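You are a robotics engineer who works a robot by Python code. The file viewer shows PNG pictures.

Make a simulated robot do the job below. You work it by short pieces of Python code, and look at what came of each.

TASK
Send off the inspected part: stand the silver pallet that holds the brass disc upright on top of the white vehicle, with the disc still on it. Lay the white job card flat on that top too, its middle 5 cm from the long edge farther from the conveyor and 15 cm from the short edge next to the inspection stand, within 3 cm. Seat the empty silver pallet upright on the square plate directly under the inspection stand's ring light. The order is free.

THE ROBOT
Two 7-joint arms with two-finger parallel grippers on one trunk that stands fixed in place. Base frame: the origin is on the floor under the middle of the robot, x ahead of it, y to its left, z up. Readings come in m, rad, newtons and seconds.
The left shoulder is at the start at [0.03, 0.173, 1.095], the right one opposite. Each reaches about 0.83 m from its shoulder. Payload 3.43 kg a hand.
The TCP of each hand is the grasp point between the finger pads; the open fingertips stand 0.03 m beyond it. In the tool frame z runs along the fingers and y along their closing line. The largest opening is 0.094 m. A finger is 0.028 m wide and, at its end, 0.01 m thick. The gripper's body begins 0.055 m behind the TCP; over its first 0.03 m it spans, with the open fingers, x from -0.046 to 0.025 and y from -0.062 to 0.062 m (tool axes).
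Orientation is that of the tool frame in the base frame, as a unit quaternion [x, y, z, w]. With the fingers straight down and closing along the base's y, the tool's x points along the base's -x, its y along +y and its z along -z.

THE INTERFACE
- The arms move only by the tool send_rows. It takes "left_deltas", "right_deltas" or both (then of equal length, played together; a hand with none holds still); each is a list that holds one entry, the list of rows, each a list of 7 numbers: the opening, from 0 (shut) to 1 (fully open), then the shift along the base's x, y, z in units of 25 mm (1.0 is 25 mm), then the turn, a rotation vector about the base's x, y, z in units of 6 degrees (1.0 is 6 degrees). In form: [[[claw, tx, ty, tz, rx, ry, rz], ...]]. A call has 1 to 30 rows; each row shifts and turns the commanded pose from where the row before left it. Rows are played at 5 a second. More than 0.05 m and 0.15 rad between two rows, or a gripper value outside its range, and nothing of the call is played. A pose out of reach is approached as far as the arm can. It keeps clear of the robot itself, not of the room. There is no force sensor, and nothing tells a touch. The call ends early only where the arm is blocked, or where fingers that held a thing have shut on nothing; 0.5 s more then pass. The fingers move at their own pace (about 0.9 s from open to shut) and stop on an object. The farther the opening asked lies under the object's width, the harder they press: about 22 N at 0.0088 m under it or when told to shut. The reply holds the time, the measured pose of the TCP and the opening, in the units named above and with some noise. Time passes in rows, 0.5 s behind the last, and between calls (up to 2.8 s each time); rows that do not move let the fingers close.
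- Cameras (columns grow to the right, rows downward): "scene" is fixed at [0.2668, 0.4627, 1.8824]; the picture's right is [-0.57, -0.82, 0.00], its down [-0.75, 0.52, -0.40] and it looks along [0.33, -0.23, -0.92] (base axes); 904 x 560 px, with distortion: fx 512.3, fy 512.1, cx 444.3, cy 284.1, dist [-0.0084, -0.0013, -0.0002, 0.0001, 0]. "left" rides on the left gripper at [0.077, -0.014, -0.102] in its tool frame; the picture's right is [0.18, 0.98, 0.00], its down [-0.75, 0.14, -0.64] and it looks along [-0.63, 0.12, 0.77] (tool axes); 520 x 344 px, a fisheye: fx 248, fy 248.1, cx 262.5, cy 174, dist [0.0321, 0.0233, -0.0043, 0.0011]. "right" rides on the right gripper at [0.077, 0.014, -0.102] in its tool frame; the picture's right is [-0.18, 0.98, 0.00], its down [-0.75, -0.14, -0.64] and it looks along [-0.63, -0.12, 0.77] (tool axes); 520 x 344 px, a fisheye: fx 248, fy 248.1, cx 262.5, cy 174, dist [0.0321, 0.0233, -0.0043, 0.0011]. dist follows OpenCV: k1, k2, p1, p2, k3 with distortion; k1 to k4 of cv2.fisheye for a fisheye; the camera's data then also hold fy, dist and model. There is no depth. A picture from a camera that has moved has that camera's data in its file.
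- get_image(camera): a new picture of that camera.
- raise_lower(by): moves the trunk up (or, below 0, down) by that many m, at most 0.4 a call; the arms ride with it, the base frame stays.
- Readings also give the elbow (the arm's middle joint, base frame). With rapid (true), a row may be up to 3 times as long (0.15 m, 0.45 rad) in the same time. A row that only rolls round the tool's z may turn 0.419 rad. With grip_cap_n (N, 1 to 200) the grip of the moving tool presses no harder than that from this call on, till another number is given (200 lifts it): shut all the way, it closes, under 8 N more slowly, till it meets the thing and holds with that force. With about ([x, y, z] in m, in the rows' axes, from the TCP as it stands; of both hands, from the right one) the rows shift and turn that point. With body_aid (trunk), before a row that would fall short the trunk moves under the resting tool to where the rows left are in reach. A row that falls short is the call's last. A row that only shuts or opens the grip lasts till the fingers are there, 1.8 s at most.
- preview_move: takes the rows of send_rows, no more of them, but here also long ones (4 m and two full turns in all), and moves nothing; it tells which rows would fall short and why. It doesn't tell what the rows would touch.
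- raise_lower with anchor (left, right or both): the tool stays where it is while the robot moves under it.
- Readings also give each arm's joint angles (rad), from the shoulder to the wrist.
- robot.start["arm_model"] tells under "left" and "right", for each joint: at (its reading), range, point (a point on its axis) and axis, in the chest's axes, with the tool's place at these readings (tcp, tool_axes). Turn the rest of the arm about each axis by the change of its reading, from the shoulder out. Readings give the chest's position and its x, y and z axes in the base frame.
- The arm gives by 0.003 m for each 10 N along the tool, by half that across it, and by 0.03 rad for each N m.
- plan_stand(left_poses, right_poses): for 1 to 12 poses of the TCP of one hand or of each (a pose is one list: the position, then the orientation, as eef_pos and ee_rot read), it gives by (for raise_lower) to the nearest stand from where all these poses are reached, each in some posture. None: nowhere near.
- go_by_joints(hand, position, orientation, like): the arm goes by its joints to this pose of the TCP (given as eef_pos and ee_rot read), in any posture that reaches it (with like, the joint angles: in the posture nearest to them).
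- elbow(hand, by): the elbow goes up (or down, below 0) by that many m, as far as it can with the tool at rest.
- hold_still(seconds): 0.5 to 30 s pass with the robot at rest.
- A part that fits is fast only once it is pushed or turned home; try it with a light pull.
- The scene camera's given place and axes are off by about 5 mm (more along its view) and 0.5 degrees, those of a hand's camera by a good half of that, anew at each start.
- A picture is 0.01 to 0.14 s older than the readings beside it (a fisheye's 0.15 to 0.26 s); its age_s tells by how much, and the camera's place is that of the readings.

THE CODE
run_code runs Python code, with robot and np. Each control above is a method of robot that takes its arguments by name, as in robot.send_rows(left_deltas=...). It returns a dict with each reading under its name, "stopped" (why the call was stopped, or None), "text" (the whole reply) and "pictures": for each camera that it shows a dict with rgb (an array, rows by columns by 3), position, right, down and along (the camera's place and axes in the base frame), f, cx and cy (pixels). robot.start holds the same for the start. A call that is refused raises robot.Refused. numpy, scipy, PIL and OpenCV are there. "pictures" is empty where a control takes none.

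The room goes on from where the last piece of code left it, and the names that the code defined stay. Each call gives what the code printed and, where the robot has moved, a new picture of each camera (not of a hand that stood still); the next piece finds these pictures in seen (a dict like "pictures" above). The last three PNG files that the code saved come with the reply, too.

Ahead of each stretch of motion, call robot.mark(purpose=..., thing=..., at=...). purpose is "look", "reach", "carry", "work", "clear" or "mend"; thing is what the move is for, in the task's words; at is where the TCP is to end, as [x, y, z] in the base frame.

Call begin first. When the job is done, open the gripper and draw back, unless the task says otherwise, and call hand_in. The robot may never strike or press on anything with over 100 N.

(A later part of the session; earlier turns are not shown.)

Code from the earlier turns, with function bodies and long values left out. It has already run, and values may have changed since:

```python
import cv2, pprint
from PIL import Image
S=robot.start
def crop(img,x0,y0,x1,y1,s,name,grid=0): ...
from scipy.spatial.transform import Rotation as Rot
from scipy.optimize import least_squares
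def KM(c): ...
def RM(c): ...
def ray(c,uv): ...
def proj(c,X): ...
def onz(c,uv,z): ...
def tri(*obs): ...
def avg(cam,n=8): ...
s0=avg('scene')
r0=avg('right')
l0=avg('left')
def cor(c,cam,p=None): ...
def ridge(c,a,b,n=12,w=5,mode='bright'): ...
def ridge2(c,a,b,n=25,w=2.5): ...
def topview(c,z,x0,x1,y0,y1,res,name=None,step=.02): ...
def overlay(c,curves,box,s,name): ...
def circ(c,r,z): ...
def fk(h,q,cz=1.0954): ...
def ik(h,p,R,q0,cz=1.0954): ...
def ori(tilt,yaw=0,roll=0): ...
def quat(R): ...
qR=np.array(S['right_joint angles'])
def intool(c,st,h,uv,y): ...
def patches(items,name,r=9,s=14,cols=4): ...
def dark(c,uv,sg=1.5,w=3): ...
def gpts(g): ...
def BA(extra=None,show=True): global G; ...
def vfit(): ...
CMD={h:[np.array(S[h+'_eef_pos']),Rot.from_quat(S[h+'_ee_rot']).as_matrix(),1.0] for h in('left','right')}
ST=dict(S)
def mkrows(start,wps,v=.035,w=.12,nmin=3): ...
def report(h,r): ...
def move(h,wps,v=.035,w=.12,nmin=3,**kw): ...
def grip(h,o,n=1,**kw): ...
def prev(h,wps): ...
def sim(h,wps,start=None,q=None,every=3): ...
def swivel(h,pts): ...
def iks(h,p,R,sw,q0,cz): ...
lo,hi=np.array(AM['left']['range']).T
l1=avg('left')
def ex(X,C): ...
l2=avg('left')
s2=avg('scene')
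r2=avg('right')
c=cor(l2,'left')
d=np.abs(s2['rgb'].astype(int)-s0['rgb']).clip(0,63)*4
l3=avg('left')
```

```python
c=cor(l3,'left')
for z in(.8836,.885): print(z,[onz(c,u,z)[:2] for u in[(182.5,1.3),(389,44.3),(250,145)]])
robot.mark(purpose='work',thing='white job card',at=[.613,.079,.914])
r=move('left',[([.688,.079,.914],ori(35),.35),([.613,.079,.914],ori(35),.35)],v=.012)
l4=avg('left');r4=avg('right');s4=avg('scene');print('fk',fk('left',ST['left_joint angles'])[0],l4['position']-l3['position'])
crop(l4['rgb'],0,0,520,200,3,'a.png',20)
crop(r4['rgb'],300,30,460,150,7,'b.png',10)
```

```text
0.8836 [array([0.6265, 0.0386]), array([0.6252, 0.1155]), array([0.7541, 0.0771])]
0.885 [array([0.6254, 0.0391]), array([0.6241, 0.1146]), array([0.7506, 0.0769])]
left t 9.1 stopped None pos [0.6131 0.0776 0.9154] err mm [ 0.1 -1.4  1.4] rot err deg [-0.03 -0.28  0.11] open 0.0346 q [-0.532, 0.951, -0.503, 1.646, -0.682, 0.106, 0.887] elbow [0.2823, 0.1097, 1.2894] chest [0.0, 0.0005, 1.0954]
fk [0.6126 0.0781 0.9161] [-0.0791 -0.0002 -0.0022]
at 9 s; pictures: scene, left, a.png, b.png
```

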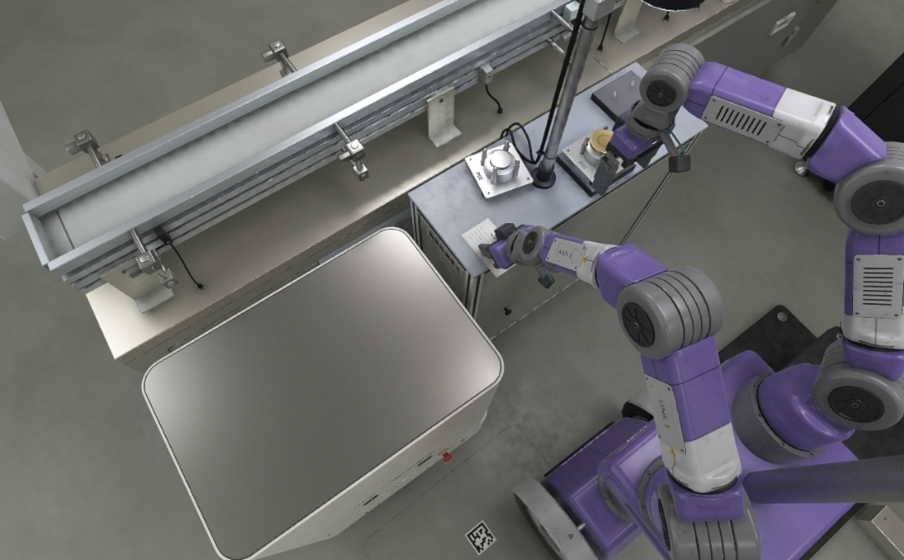

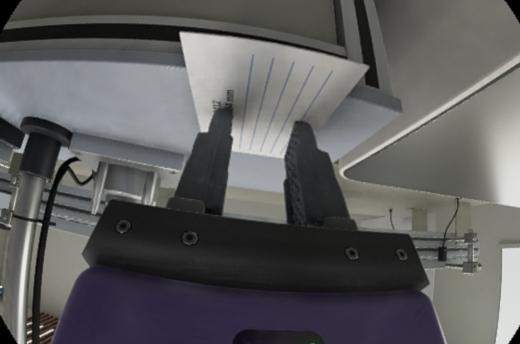

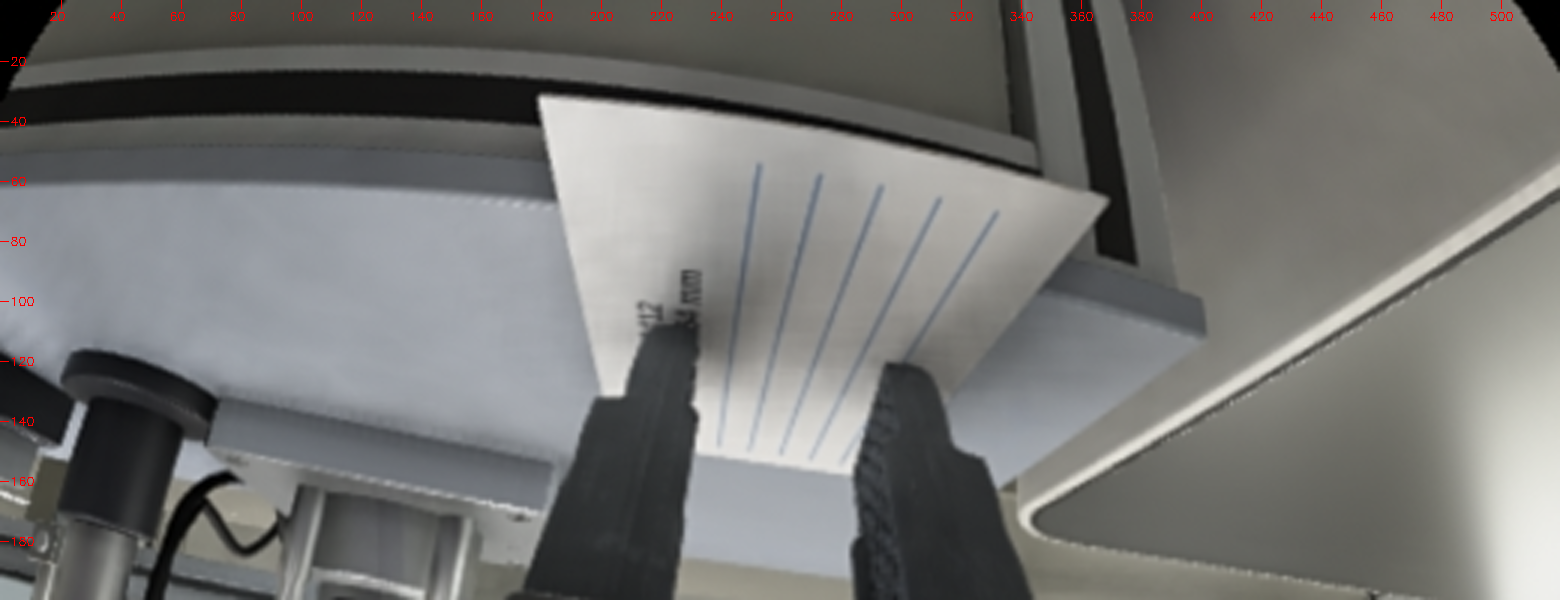

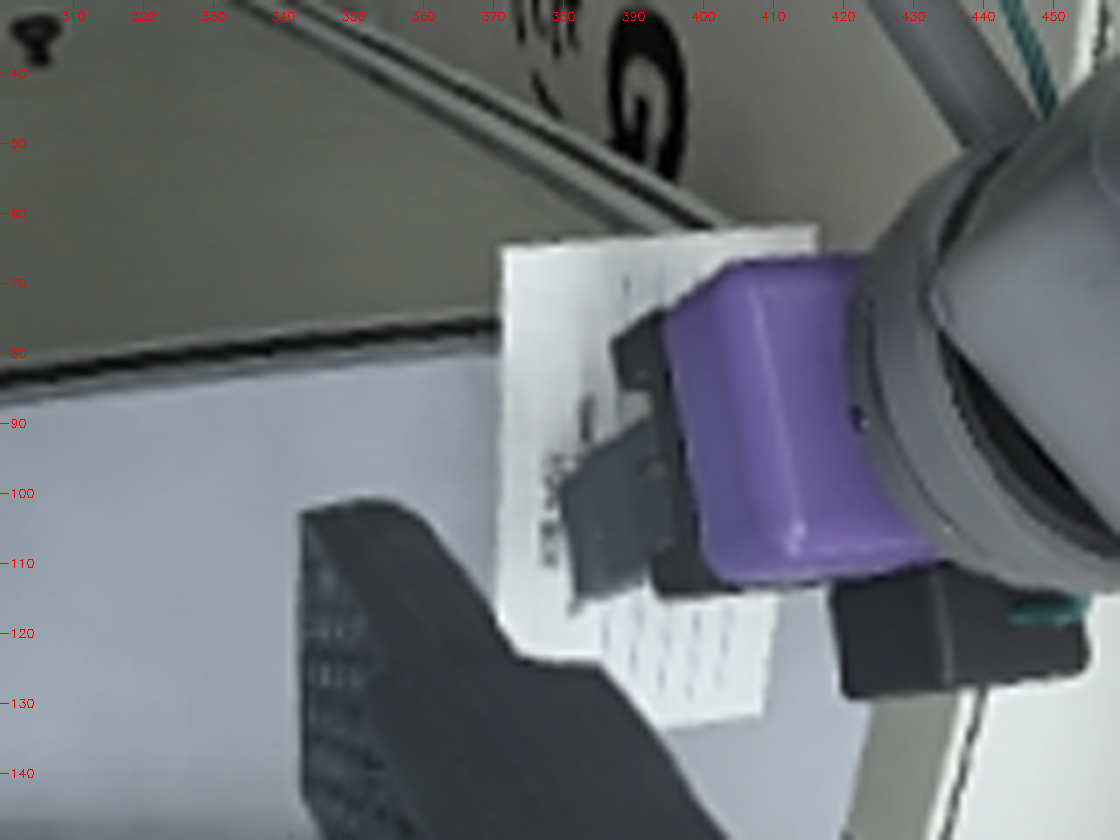

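```python
c=cor(l4,'left');rc=cor(r4,'right');sc=cor(s4,'scene')
print([onz(c,u,.8836)[:2] for u in[(179,31.3),(369.5,66.3),(260,155)]],'edge',[onz(c,u,.8829)[:2] for u in[(402,111.5),(184,67),(347,95)]])
print([onz(rc,u,.8836)[:2] for u in[(371,65),(416,61.7),(408.3,131.5)]],onz(rc,(370,80),.8829))
H=ori(90,0,-90)
W=[([.613,.079,.93],ori(35),.35),([.55,.079,.95],ori(50,0,-25),.35),([.50,.079,.91],ori(80,0,-75),.35),([.50,.079,.883],H,.35),([.55,.079,.883],H,.35),([.53,.085,.895],H,0),([.46,.11,.895],H,0),([.41,.16,.895],H,0),([.385,.25,.895],H,0),([.345,.353,.88],H,0),([.345,.353,.86],H,0),([.31,.353,.86],H,0.3)]
r=prev('left',W)
print([tri((cor(s2,'scene'),(446,193.5)),(cor(r2,'right'),(460,190)))])
```

```text
[array([0.561 , 0.0361]), array([0.5592, 0.1136]), array([0.6909, 0.0875])] edge [array([0.5842, 0.1498]), array([0.5849, 0.0353]), array([0.5836, 0.115 ])]
[array([0.5633, 0.0369]), array([0.5617, 0.114 ]), array([0.6897, 0.1175])] [0.5874 0.0361 0.8829]
every row is in reach
[(array([0.7103, 0.1401, 1.0282]), [0.0058, 0.0058])]
at 9 s; pictures: scene
```

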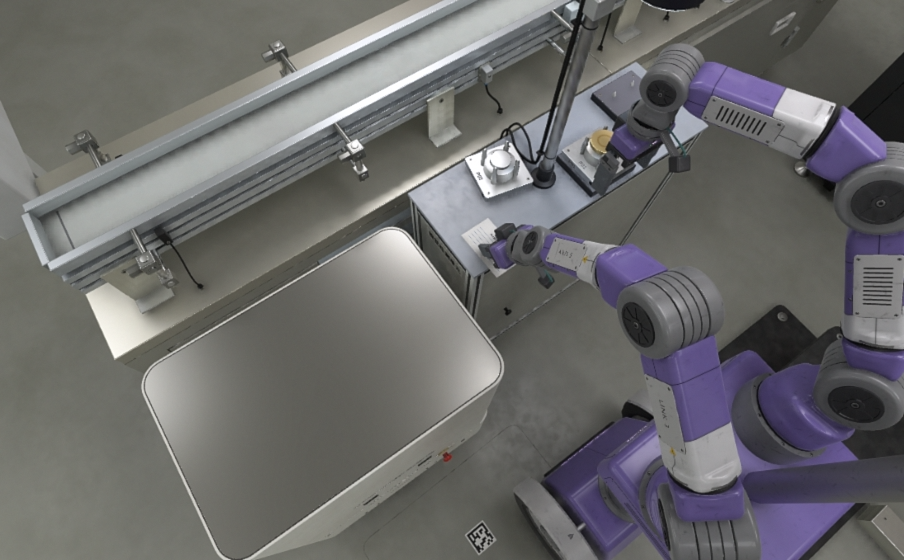

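```python
robot.mark(purpose='reach',thing='white job card',at=[.55,.076,.883])
W=[([.612,.079,.928],ori(35),.35),([.56,.078,.945],ori(50,0,-25),.35),([.513,.077,.905],ori(80,0,-74),.33),([.515,.076,.883],H,.3)]
r=move('left',W)
l5=avg('left');r5=avg('right');print('fk',fk('left',ST['left_joint angles'],ST['chest position'][2])[0])
crop(l5['rgb'],100,0,430,220,4,'a.png',20)
crop(r5['rgb'],300,0,460,150,6,'b.png',10)
```

```text
left t 13.0 stopped None pos [0.5154 0.0758 0.8813] err mm [ 0.4 -0.2 -1.7] rot err deg [-0.23  0.11  0.34] open 0.0285 q [-0.689, 1.443, -0.559, 2.122, 0.513, -1.609, 1.894] elbow [0.2923, -0.0019, 1.1694] chest [0.0003, 0.0005, 1.0954]
fk [0.5152 0.0768 0.8821]
at 13 s; pictures: scene, left, a.png, b.png
```

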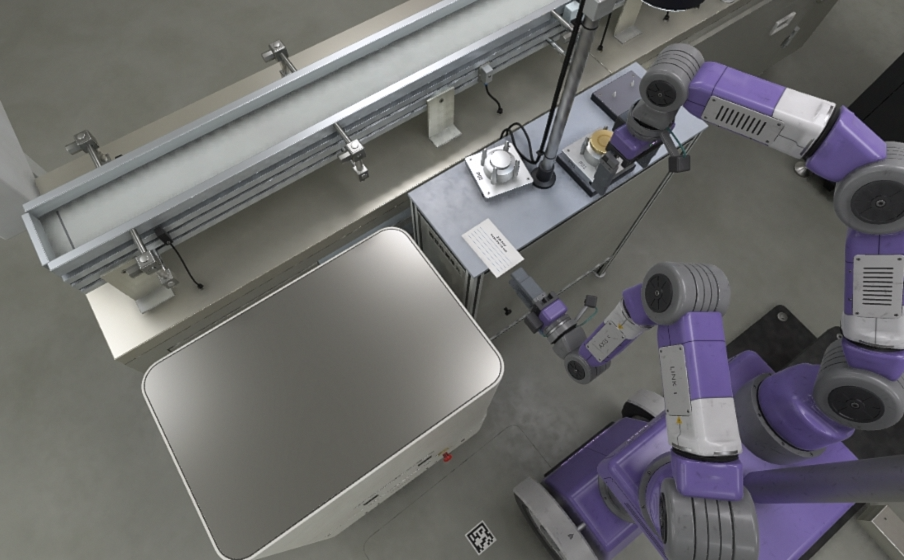

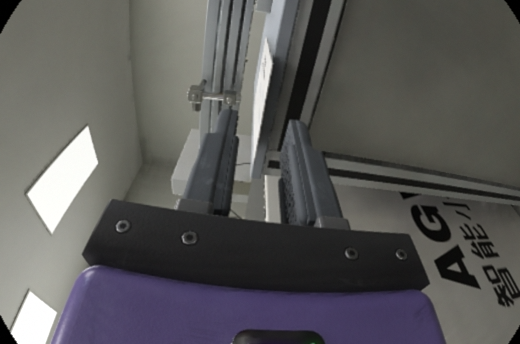

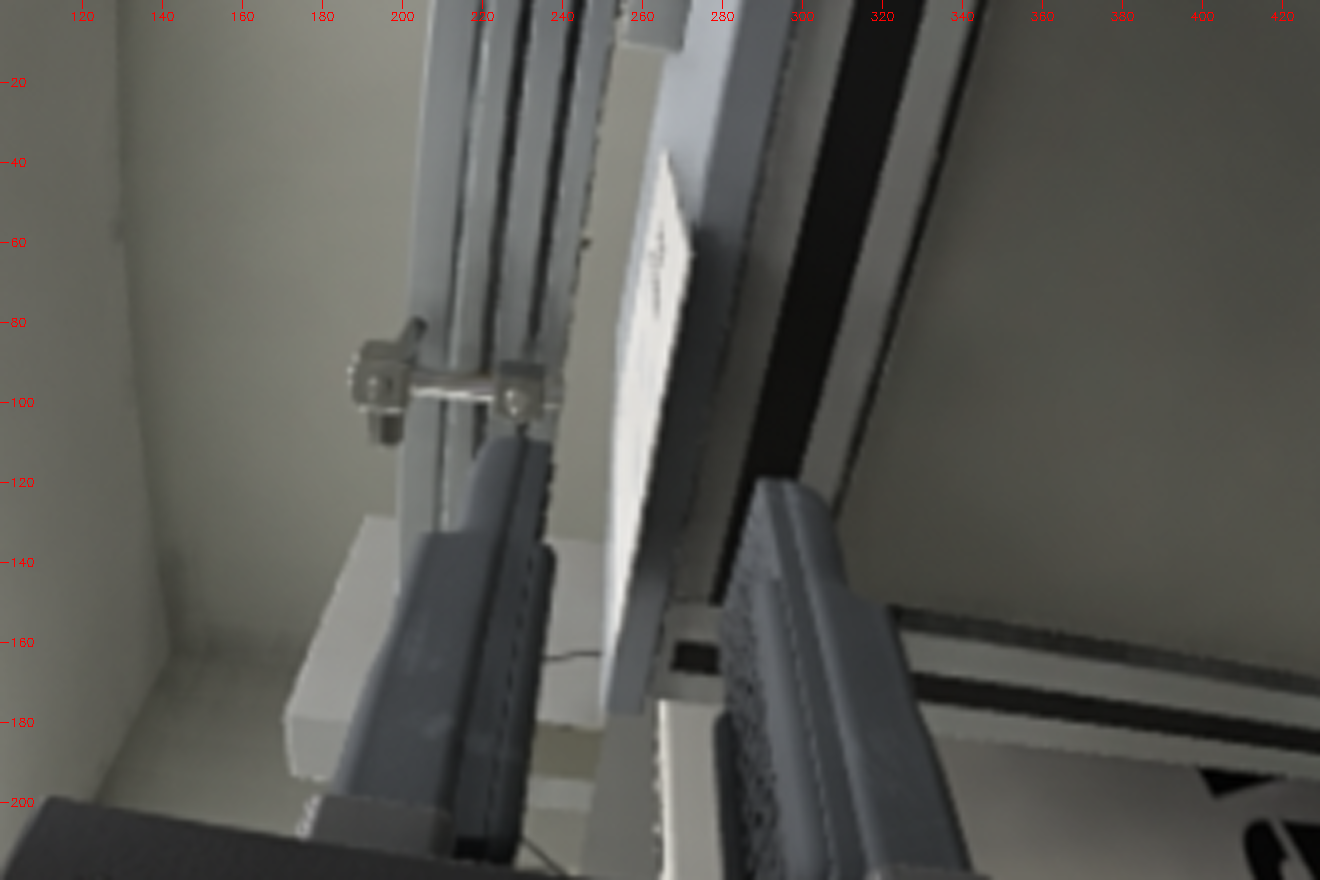

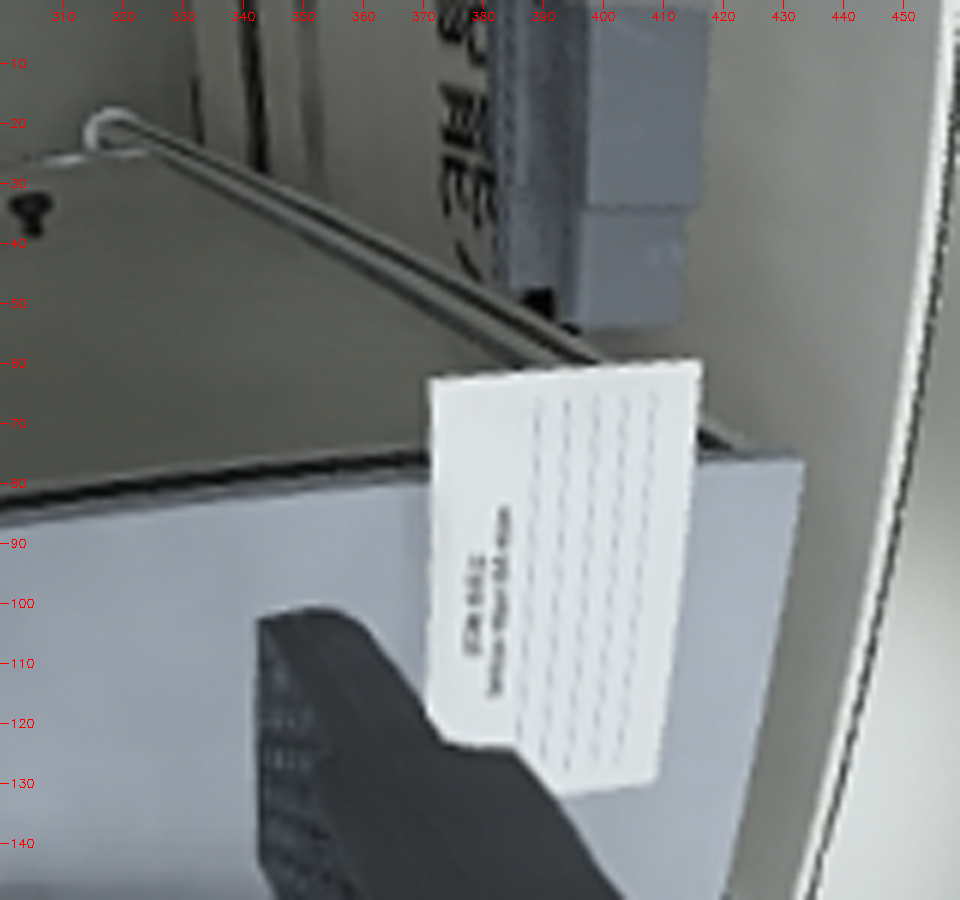

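```python
c=cor(l5,'left');rc=cor(r5,'right')
print(tri((c,(272.3,63)),(rc,(371,62.8))),tri((c,(252.5,165)),(rc,(416.3,59.3))),tri((c,(251.3,177.5)),(rc,(433.5,76.3))))
def onplane(c,uv,i,v):
    o,d=ray(c,uv);return o+d*(v-o[i])/d[i]
print('edge',[onplane(c,u,0,.558) for u in[(272.3,63),(264.5,100),(257,140)]])
print('table',[onplane(c,u,0,.586) for u in[(283.5,2),(275,48),(251.3,177.5)]])
print('fingers',[onplane(c,u,0,.5452) for u in[(237.3,110),(289,119)]], c['position'])
print('upper tip by right cam',[onz(rc,u,.903) for u in[(396,54.5),(412,53)]])
W=[([.55,.076,.883],H,.3),([.53,.085,.895],H,0),([.46,.11,.895],H,0),([.41,.16,.895],H,0),([.385,.25,.895],H,0),([.345,.353,.88],H,0),([.345,.353,.86],H,0),([.31,.353,.86],H,0.3)]
r=prev('left',W);sim('left',W,every=2)
```

```text
(array([0.5617, 0.038 , 0.8787]), [0.0008, 0.0008]) (array([0.5604, 0.1173, 0.8773]), [0.0008, 0.0008]) (array([0.5923, 0.1583, 0.8725]), [0.0011, 0.0011])
edge [array([0.558 , 0.0362, 0.8788]), array([0.558 , 0.0609, 0.8787]), array([0.558 , 0.0917, 0.8779])]
table [array([0.586 , 0.0003, 0.8778]), array([0.586 , 0.0323, 0.8766]), array([0.586 , 0.1514, 0.873 ])]
fingers [array([0.5452, 0.0648, 0.8946]), array([0.5452, 0.065 , 0.8628])] [ 0.4108 -0.0012  0.893 ]
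upper tip by right cam [array([0.544 , 0.0675, 0.903 ]), array([0.5425, 0.0937, 0.903 ])]
every row is in reach
0 [0.534 0.076 0.883] [-0.68  1.44 -0.58  2.07  0.49 -1.56  1.88] 0.0 el [0.29 0.   1.17] wr [0.329 0.076 0.883]
2 [0.524 0.087 0.895] [-0.68  1.41 -0.6   2.13  0.47 -1.59  1.9 ] 0.0 el [0.29 0.01 1.18] wr [0.319 0.087 0.895]
4 [0.461 0.109 0.895] [-0.68  1.44 -0.57  2.34  0.51 -1.8   2.  ] 0.0 el [0.29 0.   1.17] wr [0.256 0.109 0.895]
6 [0.413 0.155 0.895] [-0.65  1.56 -0.65  2.48  0.55 -1.99  2.22] 0.0 el [ 0.3  -0.    1.13] wr [0.208 0.155 0.895]
8 [0.393 0.218 0.895] [-0.68  1.86 -0.89  2.52  0.67 -1.99  2.66] 0.0 el [ 0.28 -0.02  1.05] wr [0.188 0.217 0.895]
10 [0.371 0.288 0.894] [-0.54  2.04 -1.07  2.49  0.72 -1.99  2.9 ] 0.0126 el [0.29 0.01 0.98] wr [0.177 0.273 0.897]
12 [0.346 0.351 0.883] [-0.35  2.04 -1.18  2.41  0.66 -1.99  2.92] 0.0351 el [0.31 0.06 0.97] wr [0.176 0.315 0.889]
14 [0.327 0.353 0.86 ] [-0.33  2.04 -1.11  2.39  0.68 -1.99  2.86] 0.0442 el [0.31 0.06 0.97] wr [0.167 0.309 0.871]
15 [0.31  0.353 0.86 ] [-0.35  2.04 -1.07  2.42  0.71 -1.99  2.86] 0.0517 el [0.3  0.06 0.97] wr [0.158 0.301 0.873]
at 13 s; pictures: scene
```

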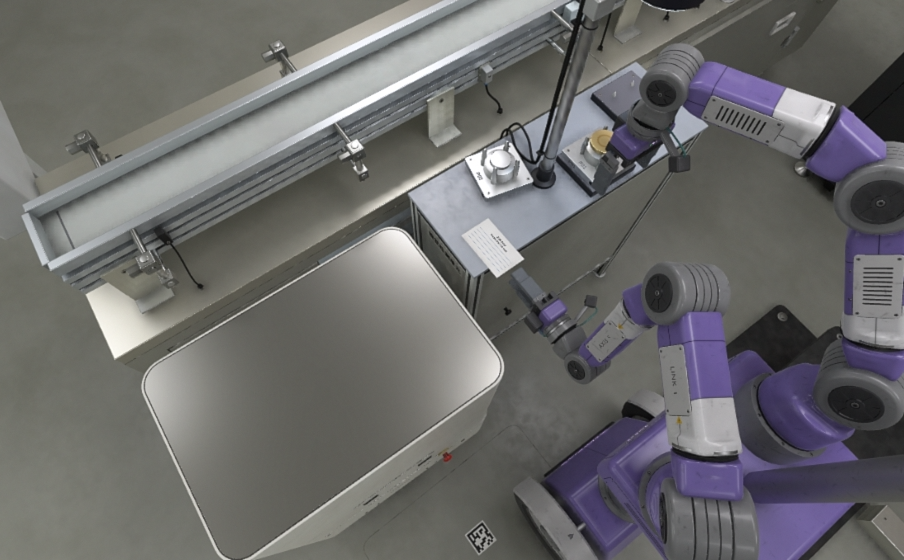

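```python
QS={'l0':(l0,S['left_joint angles']),'l1':(l1,[-0.138, 1.176, -0.045, 0.871, -0.611, 0.583, 0.452]),'l2':(l2,[-0.122, 1.213, -0.056, 0.867, -0.614, 0.541, 0.457]),'l3':(l3,[-0.271, 1.086, -0.209, 1.197, -0.66, 0.379, 0.674]),'l4':(l4,[-0.532, 0.951, -0.503, 1.646, -0.682, 0.106, 0.887]),'l5':(l5,[-0.689, 1.443, -0.559, 2.122, 0.513, -1.609, 1.894])}
for k,(c,q) in QS.items():
    p,R,_=fk('left',q);print(k,R.T@(c['position']-p),'world off',c['position']-p-R@[.077,-.014,-.102],(R.T@RM(c)).T.ravel())
p,R,_=fk('right',qR);c=r0;print(R.T@(c['position']-p),(R.T@RM(c)).T.ravel())
print(r0['position'],r5['position'],RM(r5)-RM(r0))
print(Rot.from_matrix(fk('left',QS['l5'][1])[1]@H.T).as_rotvec(degrees=True))
```

```text
l0 [ 0.0796 -0.0158 -0.0997] world off [-0.0026 -0.0018 -0.0023] [ 0.1832  0.983  -0.0002 -0.7539  0.1404 -0.6418 -0.631   0.1177  0.7669]
l1 [ 0.0787 -0.0148 -0.1001] world off [-0.0003 -0.0008 -0.0026] [ 0.1862  0.9825 -0.0008 -0.7523  0.1421 -0.6433 -0.6319  0.1204  0.7655]
l2 [ 0.0794 -0.0156 -0.1001] world off [-0.0009 -0.0016 -0.0029] [ 0.1837  0.983  -0.0001 -0.7538  0.1407 -0.6419 -0.6309  0.1181  0.7669]
l3 [ 0.079  -0.0147 -0.1005] world off [-0.0007 -0.0007 -0.0023] [ 0.1839  0.983  -0.0019 -0.7543  0.1399 -0.6415 -0.6304  0.1194  0.7671]
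l4 [ 0.0791 -0.0151 -0.0994] world off [-0.0002 -0.0011 -0.0033] [ 0.1813  0.9834 -0.0005 -0.753   0.1386 -0.6432 -0.6325  0.117   0.7657]
l5 [ 0.0784 -0.0127 -0.1021] world off [-0.0001 -0.0014 -0.0013] [ 0.1841  0.9829  0.0004 -0.7534  0.1414 -0.6421 -0.6312  0.1179  0.7665]
[ 0.0794  0.0148 -0.1016] [-0.1843  0.9829 -0.0006 -0.7535 -0.1417 -0.642  -0.631  -0.1178  0.7667]
[ 0.4507 -0.1042  1.2336] [ 0.4508 -0.1041  1.2336] [[ 0.      0.      0.    ]
 [ 0.      0.     -0.0001]
 [ 0.      0.      0.    ]]
[-0.1741  0.1622  0.2967]
at 13 s; pictures: none, as the robot has not moved
```

```python
def virt(c,R,f,w,h,name=None):
    u,v=np.meshgrid(np.arange(w)-w/2,np.arange(h)-h/2);D=np.stack([u.ravel()/f,v.ravel()/f,np.ones(u.size)],1)@R.T
    U=proj(c,c['position']+D).reshape(h,w,2).astype(np.float32);a=cv2.remap(c['rgb'],U[...,0],U[...,1],cv2.INTER_CUBIC)
    if name:
        b=a.copy();b[h//2,::4]=(255,0,0);b[::4,w//2]=(255,0,0);Image.fromarray(b).save(name)
    return a
RF=np.array([[0,-1,0],[0,0,-1],[1,0,0.]]).T
virt(cor(l5,'left'),RF,450,1400,800,'a.png')
def manh(c):
    R=RM(c);f=300;w,h=1000,620;a=virt(c,R,f,w,h);g=cv2.cvtColor(a,cv2.COLOR_RGB2GRAY)
    L=cv2.createLineSegmentDetector().detect(g)[0].reshape(-1,4);N=[];A=[];Wt=[]
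    for x1,y1,x2,y2 in L:
        d1=R@[(x1-w/2)/f,(y1-h/2)/f,1];d2=R@[(x2-w/2)/f,(y2-h/2)/f,1];d1/=np.linalg.norm(d1);d2/=np.linalg.norm(d2);n=np.cross(d1,d2);l=np.linalg.norm(n);n/=l
        u=proj(c,c['position']+d1+d2)[0]
        if l<.12 or (u[1]>195 and 50<u[0]<470) or (u[1]>105 and 170<u[0]<350) or u[1]<3 or u[0]<3 or u[0]>516: continue
        k=np.argmin(abs(n))
        if abs(n[k])<.05 and np.sort(abs(n))[1]>.07: N.append(n);A.append(k);Wt.append(l)
    N=np.array(N);Wt=np.array(Wt)
    s=least_squares(lambda r:(Rot.from_rotvec(r).apply(N)[np.arange(len(A)),A])*Wt*1000,np.zeros(3),loss='cauchy',f_scale=1)
    return np.degrees(s.x).round(2),np.bincount(A),np.median(abs(s.fun)).round(2)
for k,c in[('l0',l0),('l1',l1),('l3',l3),('l4',l4),('l5',l5),('r0',r0)]:
    print(k,manh(c),manh(cor(c,'left' if k[0]=='l' else 'right')))
```

```text
l0 (array([ 0.3 , -0.14, -0.03]), array([ 5, 10, 11]), np.float64(0.42)) (array([-0.03, -0.02, -0.2 ]), array([ 5,  8, 11]), np.float64(0.43))
l1 (array([ 0.18, -0.01,  0.22]), array([15,  6,  6]), np.float64(0.53)) (array([-0.05,  0.1 , -0.11]), array([15,  8,  6]), np.float64(0.61))
l3 (array([-0.14, -0.7 , -0.42]), array([14,  5,  5]), np.float64(1.07)) (array([-0.46, -0.93, -1.17]), array([14,  3,  5]), np.float64(0.86))
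l4 (array([ 0.16, -0.22,  0.09]), array([15, 12, 13]), np.float64(1.62)) (array([-0.01, -0.1 , -0.24]), array([14, 11, 13]), np.float64(1.66))
l5 (array([ 1.08,  0.86, -0.32]), array([ 3, 14,  5]), np.float64(0.26)) (array([ 1.25,  0.52, -0.43]), array([ 3, 15,  5]), np.float64(0.24))
r0 (array([ 0.  , -0.13,  0.48]), array([ 7, 18, 14]), np.float64(0.2)) (array([-0.03, -0.07, -0.17]), array([ 9, 19, 15]), np.float64(0.18))
at 13 s; pictures: a.png
```

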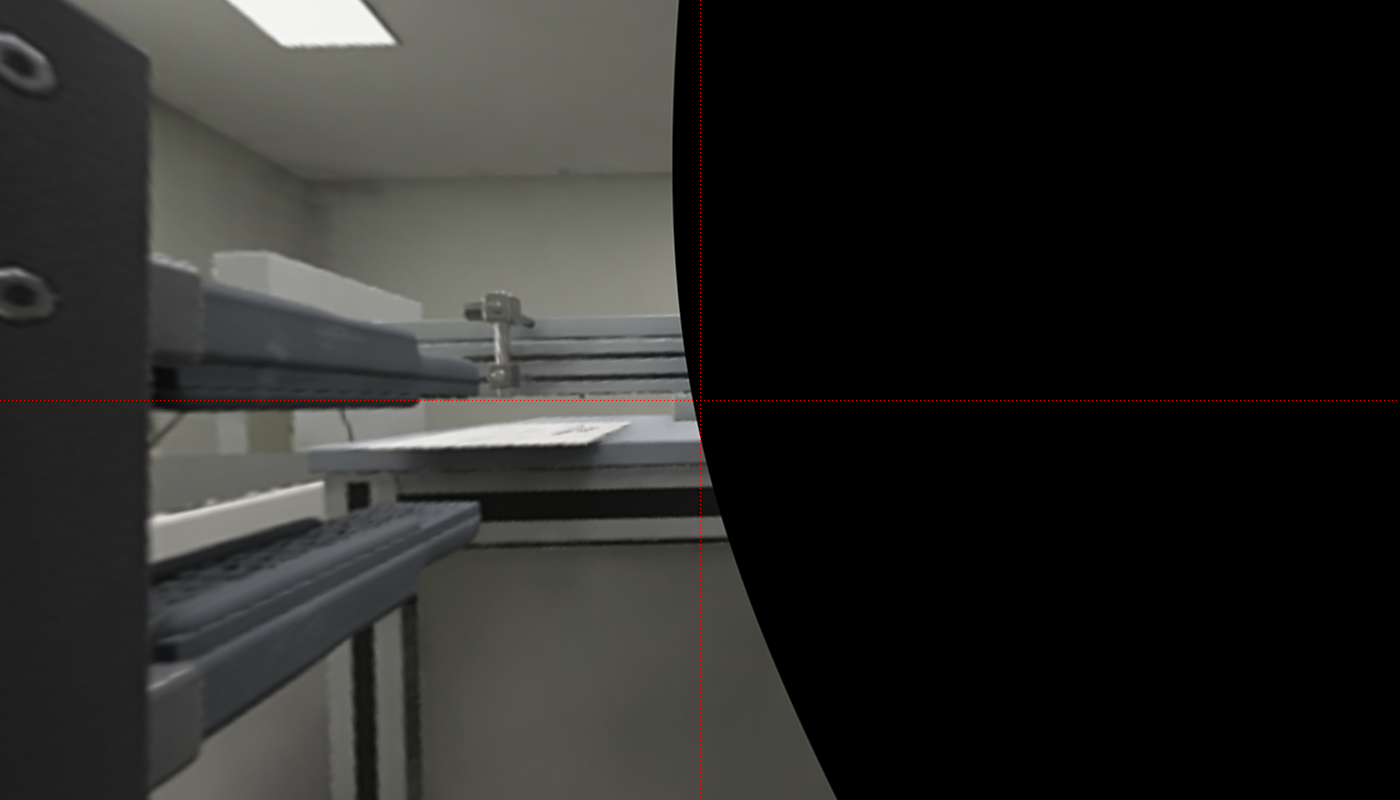

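```python
H2=Rot.from_rotvec([-.9,-.5,0],degrees=True).as_matrix()@H
r=move('left',[([.55,.076,.883],H2,.2)],v=.015)
r=grip('left',0)
l6=avg('left');r6=avg('right')
crop(l6['rgb'],100,0,430,220,4,'a.png',20)
crop(r6['rgb'],300,0,460,150,6,'b.png',10)
```

```text
left t 14.5 stopped None pos [0.5479 0.0739 0.8823] err mm [-2.1 -2.1 -0.7] rot err deg [-0.13  0.16  0.23] open 0.0187 q [-0.663, 1.44, -0.585, 2.014, 0.48, -1.527, 1.876] elbow [0.2996, 0.005, 1.1682] chest [-0.0, 0.0003, 1.0933]
left t 15.2 stopped None pos [0.548  0.0738 0.8823] err mm [-2.  -2.2 -0.7] rot err deg [-0.13  0.16  0.23] open 0.0017 q [-0.663, 1.44, -0.585, 2.014, 0.48, -1.527, 1.876] elbow [0.2996, 0.005, 1.1682] chest [-0.0, 0.0003, 1.0933]
at 15 s; pictures: scene, left, a.png, b.png
```

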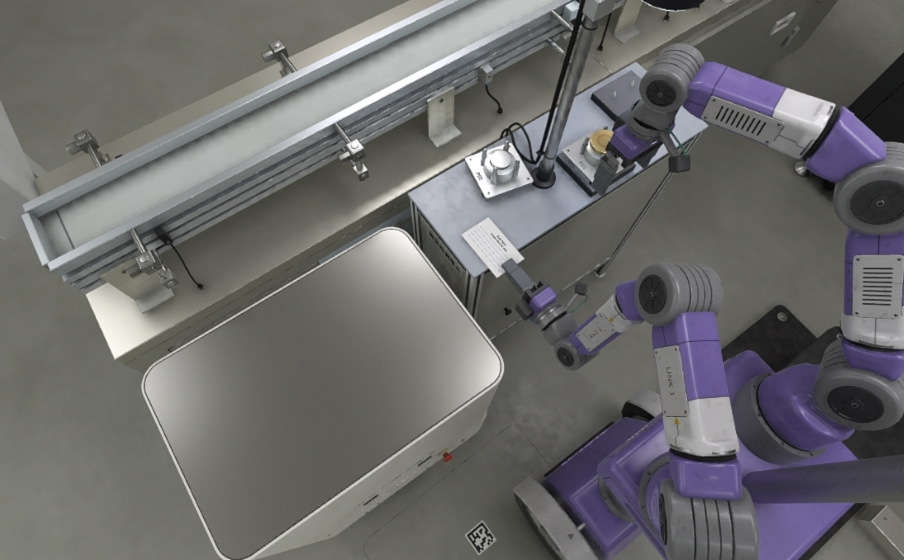

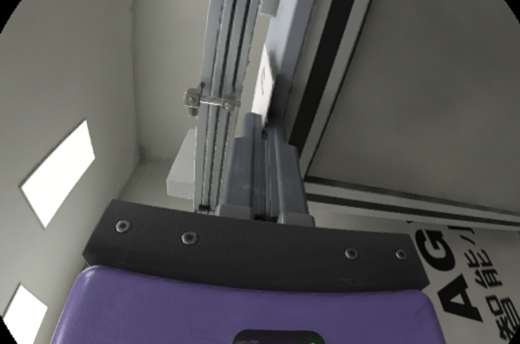

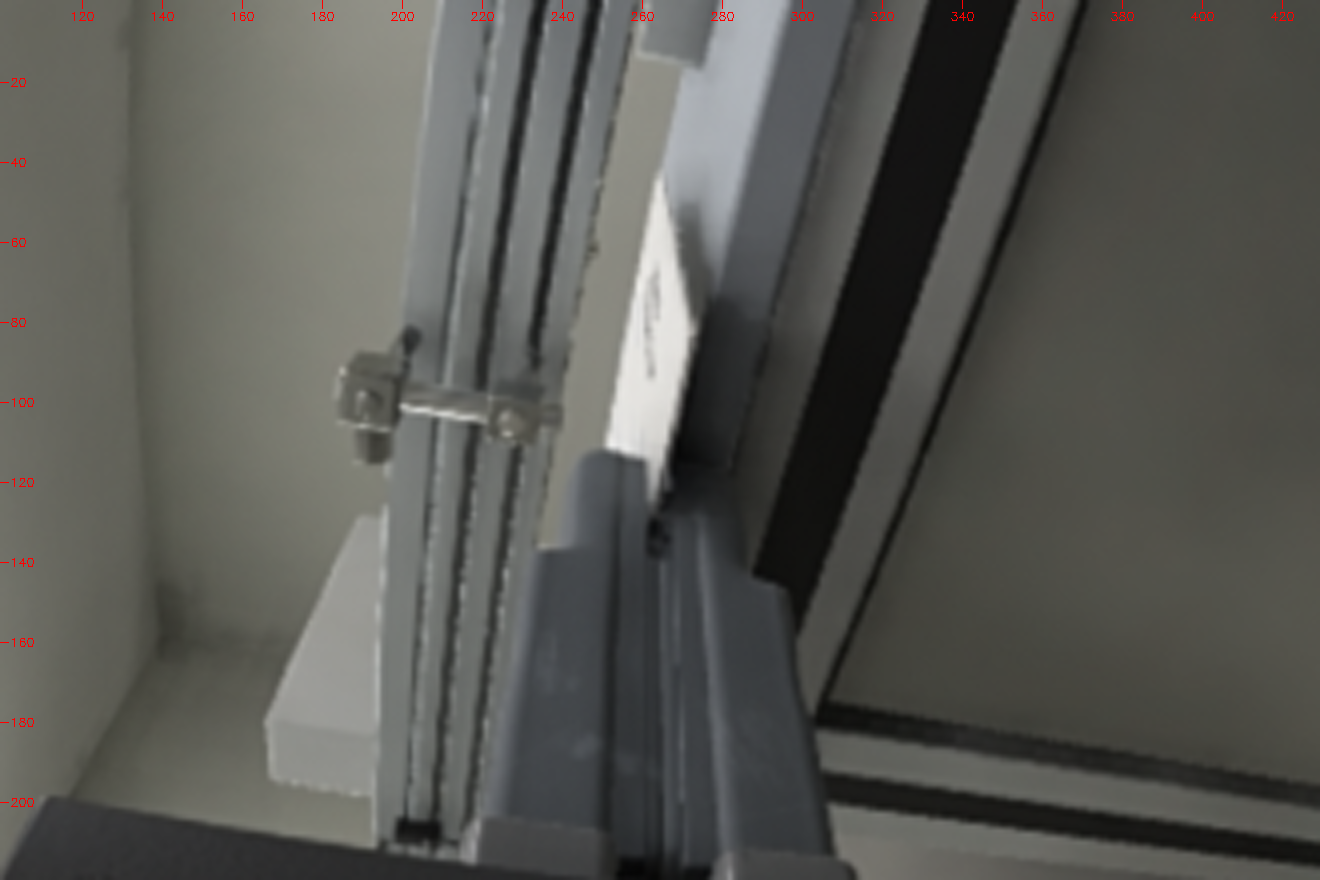

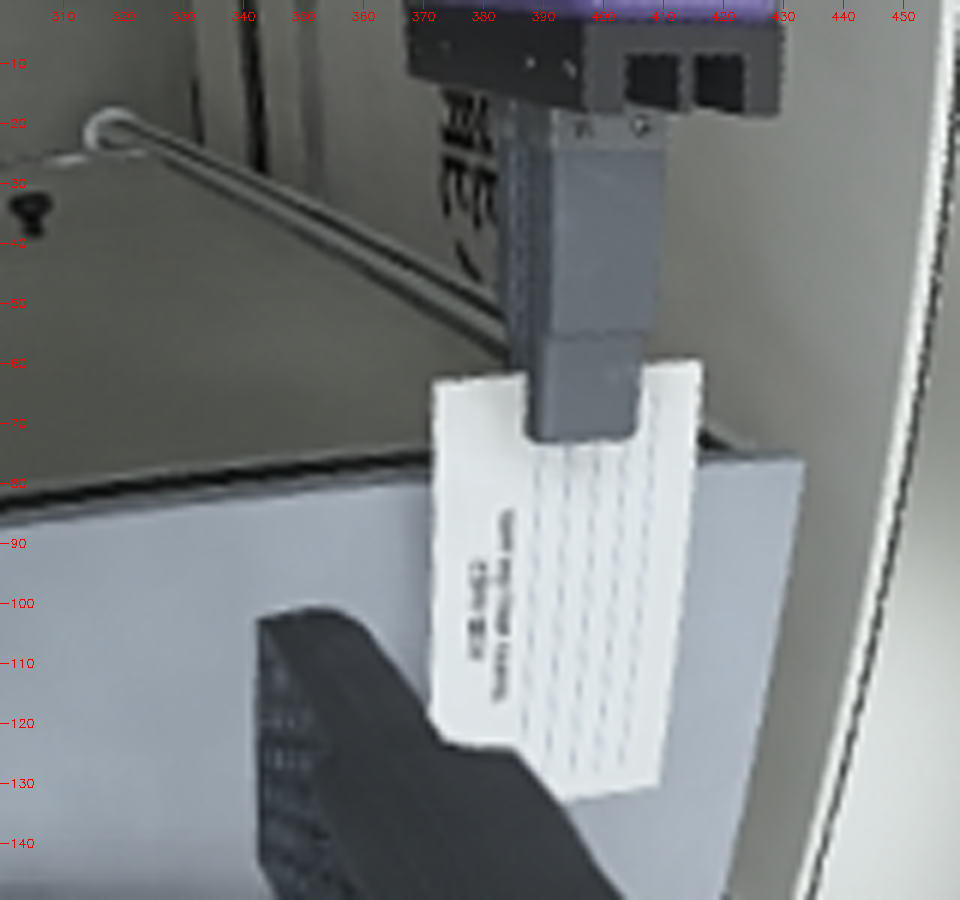

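```python
W=[([.54,.079,.895],H2,0),([.46,.11,.897],H2,0),([.41,.16,.897],H2,0),([.38,.26,.895],H2,0),([.342,.353,.878],H2,0)]
rows,_=mkrows(CMD['left'],W,v=.03)
print(len(rows),robot.preview_move(left_deltas=[rows])['text'])
for a in(-20,-50,-80,-110,-140):
    print(a,robot.preview_move(left_deltas=[rows+[[0,0,0,0,a/6,0,0]]])['text'])
for cz in(1.0933,1.05,1.02):
  for p in([.55,.076,.883],[.41,.16,.897],[.345,.353,.86]):
    print('cz',cz,p);q=np.array(ST['left_joint angles'])
    for sw in(0,-20,-40,-60,-80,-100,-120):
        q,pts=iks('left',np.array(p),H,sw,q,cz);print('   ',sw,q.round(2),'margin %.2f'%np.min(np.minimum(q-lo,hi-q)),pts[3].round(3))
```

```text
15 every row is in reach
-20 every row is in reach
-50 every row is in reach
-80 every row is in reach
-110 every row is in reach
-140 every row is in reach
cz 1.0933 [0.55, 0.076, 0.883]
    0 [-0.41  1.31 -0.35  2.02  0.3  -1.63  1.59] margin 0.38 [0.328 0.081 1.182]
    -20 [-0.67  1.44 -0.6   2.02  0.47 -1.51  1.87] margin 0.50 [0.296 0.004 1.17 ]
    -40 [-0.89  1.62 -0.81  2.02  0.61 -1.35  2.13] margin 0.44 [ 0.253 -0.059  1.134]
    -60 [-1.07  1.85 -0.99  2.02  0.7  -1.17  2.39] margin 0.21 [ 0.203 -0.1    1.08 ]
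    -80 [-1.22  2.09 -1.13  2.02  0.75 -0.96  2.65] margin -0.04 [ 0.154 -0.115  1.013]
    -100 [-1.35  2.36 -1.25  2.02  0.72 -0.76  2.95] margin -0.30 [ 0.111 -0.101  0.942]
    -120 [-1.48  2.63 -1.35  2.02  0.58 -0.57  3.34] margin -0.57 [ 0.079 -0.061  0.875]
cz 1.0933 [0.41, 0.16, 0.897]
    0 [-0.19  1.3  -0.36  2.5   0.1  -2.18  1.63] margin -0.17 [0.346 0.149 1.161]
    -20 [-0.48  1.44 -0.56  2.5   0.39 -2.1   2.02] margin -0.09 [0.326 0.054 1.15 ]
    -40 [-0.74  1.63 -0.71  2.5   0.61 -1.93  2.35] margin 0.06 [ 0.283 -0.028  1.117]
    -60 [-0.97  1.85 -0.81  2.5   0.76 -1.71  2.62] margin 0.06 [ 0.222 -0.086  1.067]
    -80 [-1.2   2.09 -0.86  2.5   0.85 -1.47  2.85] margin -0.03 [ 0.151 -0.114  1.006]
    -100 [-1.47  2.33 -0.84  2.5   0.88 -1.21  3.08] margin -0.27 [ 0.078 -0.108  0.941]
    -120 [-1.83  2.56 -0.7   2.5   0.84 -0.95  3.33] margin -0.50 [ 0.013 -0.069  0.88 ]
cz 1.0933 [0.345, 0.353, 0.86]
    0 [ 0.94  1.03 -0.21  2.32 -1.08 -1.82  1.14] margin 0.18 [0.198 0.448 1.138]
    -20 [ 0.61  1.14 -0.53  2.32 -0.88 -2.1   1.33] margin -0.09 [0.27  0.389 1.127]
    -40 [ 0.35  1.33 -0.78  2.32 -0.58 -2.32  1.64] margin -0.31 [0.321 0.318 1.096]
    -60 [ 0.15  1.57 -0.96  2.32 -0.14 -2.44  2.08] margin -0.43 [0.344 0.241 1.048]
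    -80 [-0.    1.83 -1.11  2.32  0.36 -2.4   2.58] margin -0.40 [0.337 0.169 0.99 ]
    -100 [-0.14  2.12 -1.22  2.32  0.74 -2.23  2.97] margin -0.22 [0.301 0.109 0.927]
    -120 [-0.26  2.41 -1.3   2.32  0.98 -1.98  3.22] margin -0.35 [0.24  0.07  0.869]
cz 1.05 [0.55, 0.076, 0.883]
    0 [-0.46  1.18 -0.36  2.1   0.3  -1.58  1.57] margin 0.43 [0.314 0.086 1.181]
    -20 [-0.73  1.32 -0.64  2.1   0.44 -1.46  1.86] margin 0.46 [0.282 0.006 1.167]
    -40 [-0.95  1.52 -0.86  2.1   0.55 -1.31  2.14] margin 0.46 [ 0.24  -0.06   1.129]
    -60 [-1.12  1.76 -1.04  2.1   0.61 -1.14  2.42] margin 0.30 [ 0.195 -0.105  1.069]
    -80 [-1.25  2.02 -1.19  2.1   0.62 -0.96  2.71] margin 0.04 [ 0.151 -0.122  0.996]
    -100 [-1.36  2.3  -1.33  2.1   0.56 -0.78  3.05] margin -0.24 [ 0.113 -0.111  0.918]
    -120 [-1.44  2.59 -1.45  2.1   0.39 -0.64  3.48] margin -0.53 [ 0.087 -0.071  0.845]
cz 1.05 [0.41, 0.16, 0.897]
    0 [-0.25  1.14 -0.38  2.61  0.09 -2.12  1.62] margin -0.12 [0.331 0.15  1.169]
    -20 [-0.55  1.3  -0.62  2.61  0.34 -2.05  2.01] margin -0.04 [0.312 0.053 1.156]
    -40 [-0.81  1.51 -0.78  2.61  0.53 -1.9   2.35] margin -0.04 [ 0.272 -0.031  1.118]
    -60 [-1.02  1.76 -0.9   2.61  0.66 -1.7   2.64] margin -0.04 [ 0.217 -0.091  1.06 ]
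    -80 [-1.23  2.02 -0.96  2.61  0.72 -1.48  2.9 ] margin -0.04 [ 0.153 -0.12   0.989]
    -100 [-1.45  2.29 -0.96  2.61  0.73 -1.25  3.17] margin -0.23 [ 0.087 -0.115  0.914]
    -120 [-1.75  2.55 -0.86  2.61  0.66 -1.03  3.46] margin -0.49 [ 0.028 -0.076  0.843]
cz 1.05 [0.345, 0.353, 0.86]
    0 [ 0.9   0.88 -0.23  2.43 -1.07 -1.81  1.17] margin 0.13 [0.193 0.439 1.142]
    -20 [ 0.54  1.01 -0.59  2.43 -0.9  -2.09  1.37] margin -0.08 [0.268 0.38  1.13 ]
    -40 [ 0.28  1.22 -0.86  2.43 -0.62 -2.32  1.67] margin -0.31 [0.322 0.309 1.094]
    -60 [ 0.09  1.48 -1.05  2.43 -0.2  -2.46  2.12] margin -0.45 [0.349 0.234 1.04 ]
    -80 [-0.05  1.77 -1.19  2.43  0.31 -2.44  2.65] margin -0.43 [0.345 0.165 0.972]
    -100 [-0.15  2.07 -1.3   2.43  0.7  -2.27  3.07] margin -0.26 [0.311 0.11  0.901]
    -120 [-0.24  2.37 -1.4   2.43  0.95 -2.02  3.34] margin -0.34 [0.252 0.076 0.834]
cz 1.02 [0.55, 0.076, 0.883]
    0 [-0.5   1.09 -0.38  2.15  0.3  -1.53  1.56] margin 0.41 [0.3   0.09  1.179]
    -20 [-0.78  1.24 -0.68  2.15  0.42 -1.42  1.86] margin 0.41 [0.269 0.008 1.165]
    -40 [-0.99  1.45 -0.91  2.15  0.5  -1.28  2.15] margin 0.41 [ 0.229 -0.06   1.124]
    -60 [-1.15  1.7  -1.09  2.15  0.54 -1.12  2.44] margin 0.36 [ 0.188 -0.107  1.061]
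    -80 [-1.27  1.97 -1.25  2.15  0.53 -0.95  2.76] margin 0.09 [ 0.148 -0.126  0.984]
    -100 [-1.36  2.26 -1.39  2.15  0.44 -0.8   3.12] margin -0.20 [ 0.116 -0.116  0.902]
    -120 [-1.41  2.55 -1.54  2.15  0.27 -0.69  3.56] margin -0.56 [ 0.094 -0.078  0.825]
cz 1.02 [0.41, 0.16, 0.897]
    0 [-0.31  1.03 -0.41  2.67  0.09 -2.06  1.61] margin -0.11 [0.314 0.151 1.176]
    -20 [-0.62  1.2  -0.67  2.67  0.3  -1.99  1.99] margin -0.11 [0.296 0.053 1.162]
    -40 [-0.87  1.43 -0.85  2.67  0.46 -1.86  2.33] margin -0.11 [ 0.26  -0.032  1.12 ]
    -60 [-1.06  1.69 -0.98  2.67  0.57 -1.69  2.64] margin -0.11 [ 0.21  -0.093  1.057]
    -80 [-1.24  1.97 -1.05  2.67  0.62 -1.49  2.93] margin -0.11 [ 0.153 -0.124  0.979]
    -100 [-1.43  2.25 -1.07  2.67  0.61 -1.29  3.22] margin -0.21 [ 0.095 -0.119  0.897]
    -120 [-1.67  2.54 -1.01  2.67  0.54 -1.1   3.53] margin -0.53 [ 0.043 -0.08   0.819]
cz 1.02 [0.345, 0.353, 0.86]
    0 [ 0.86  0.78 -0.26  2.5  -1.06 -1.79  1.21] margin 0.07 [0.186 0.429 1.146]
    -20 [ 0.48  0.92 -0.65  2.5  -0.91 -2.07  1.41] margin -0.06 [0.263 0.369 1.133]
    -40 [ 0.22  1.15 -0.93  2.5  -0.65 -2.31  1.7 ] margin -0.30 [0.32  0.3   1.094]
    -60 [ 0.04  1.42 -1.12  2.5  -0.24 -2.46  2.15] margin -0.45 [0.35  0.228 1.034]
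    -80 [-0.07  1.72 -1.26  2.5   0.26 -2.46  2.69] margin -0.45 [0.349 0.163 0.961]
    -100 [-0.16  2.03 -1.37  2.5   0.67 -2.3   3.14] margin -0.30 [0.318 0.113 0.883]
    -120 [-0.21  2.35 -1.48  2.5   0.92 -2.06  3.43] margin -0.42 [0.26  0.083 0.81 ]
at 15 s; pictures: scene
```

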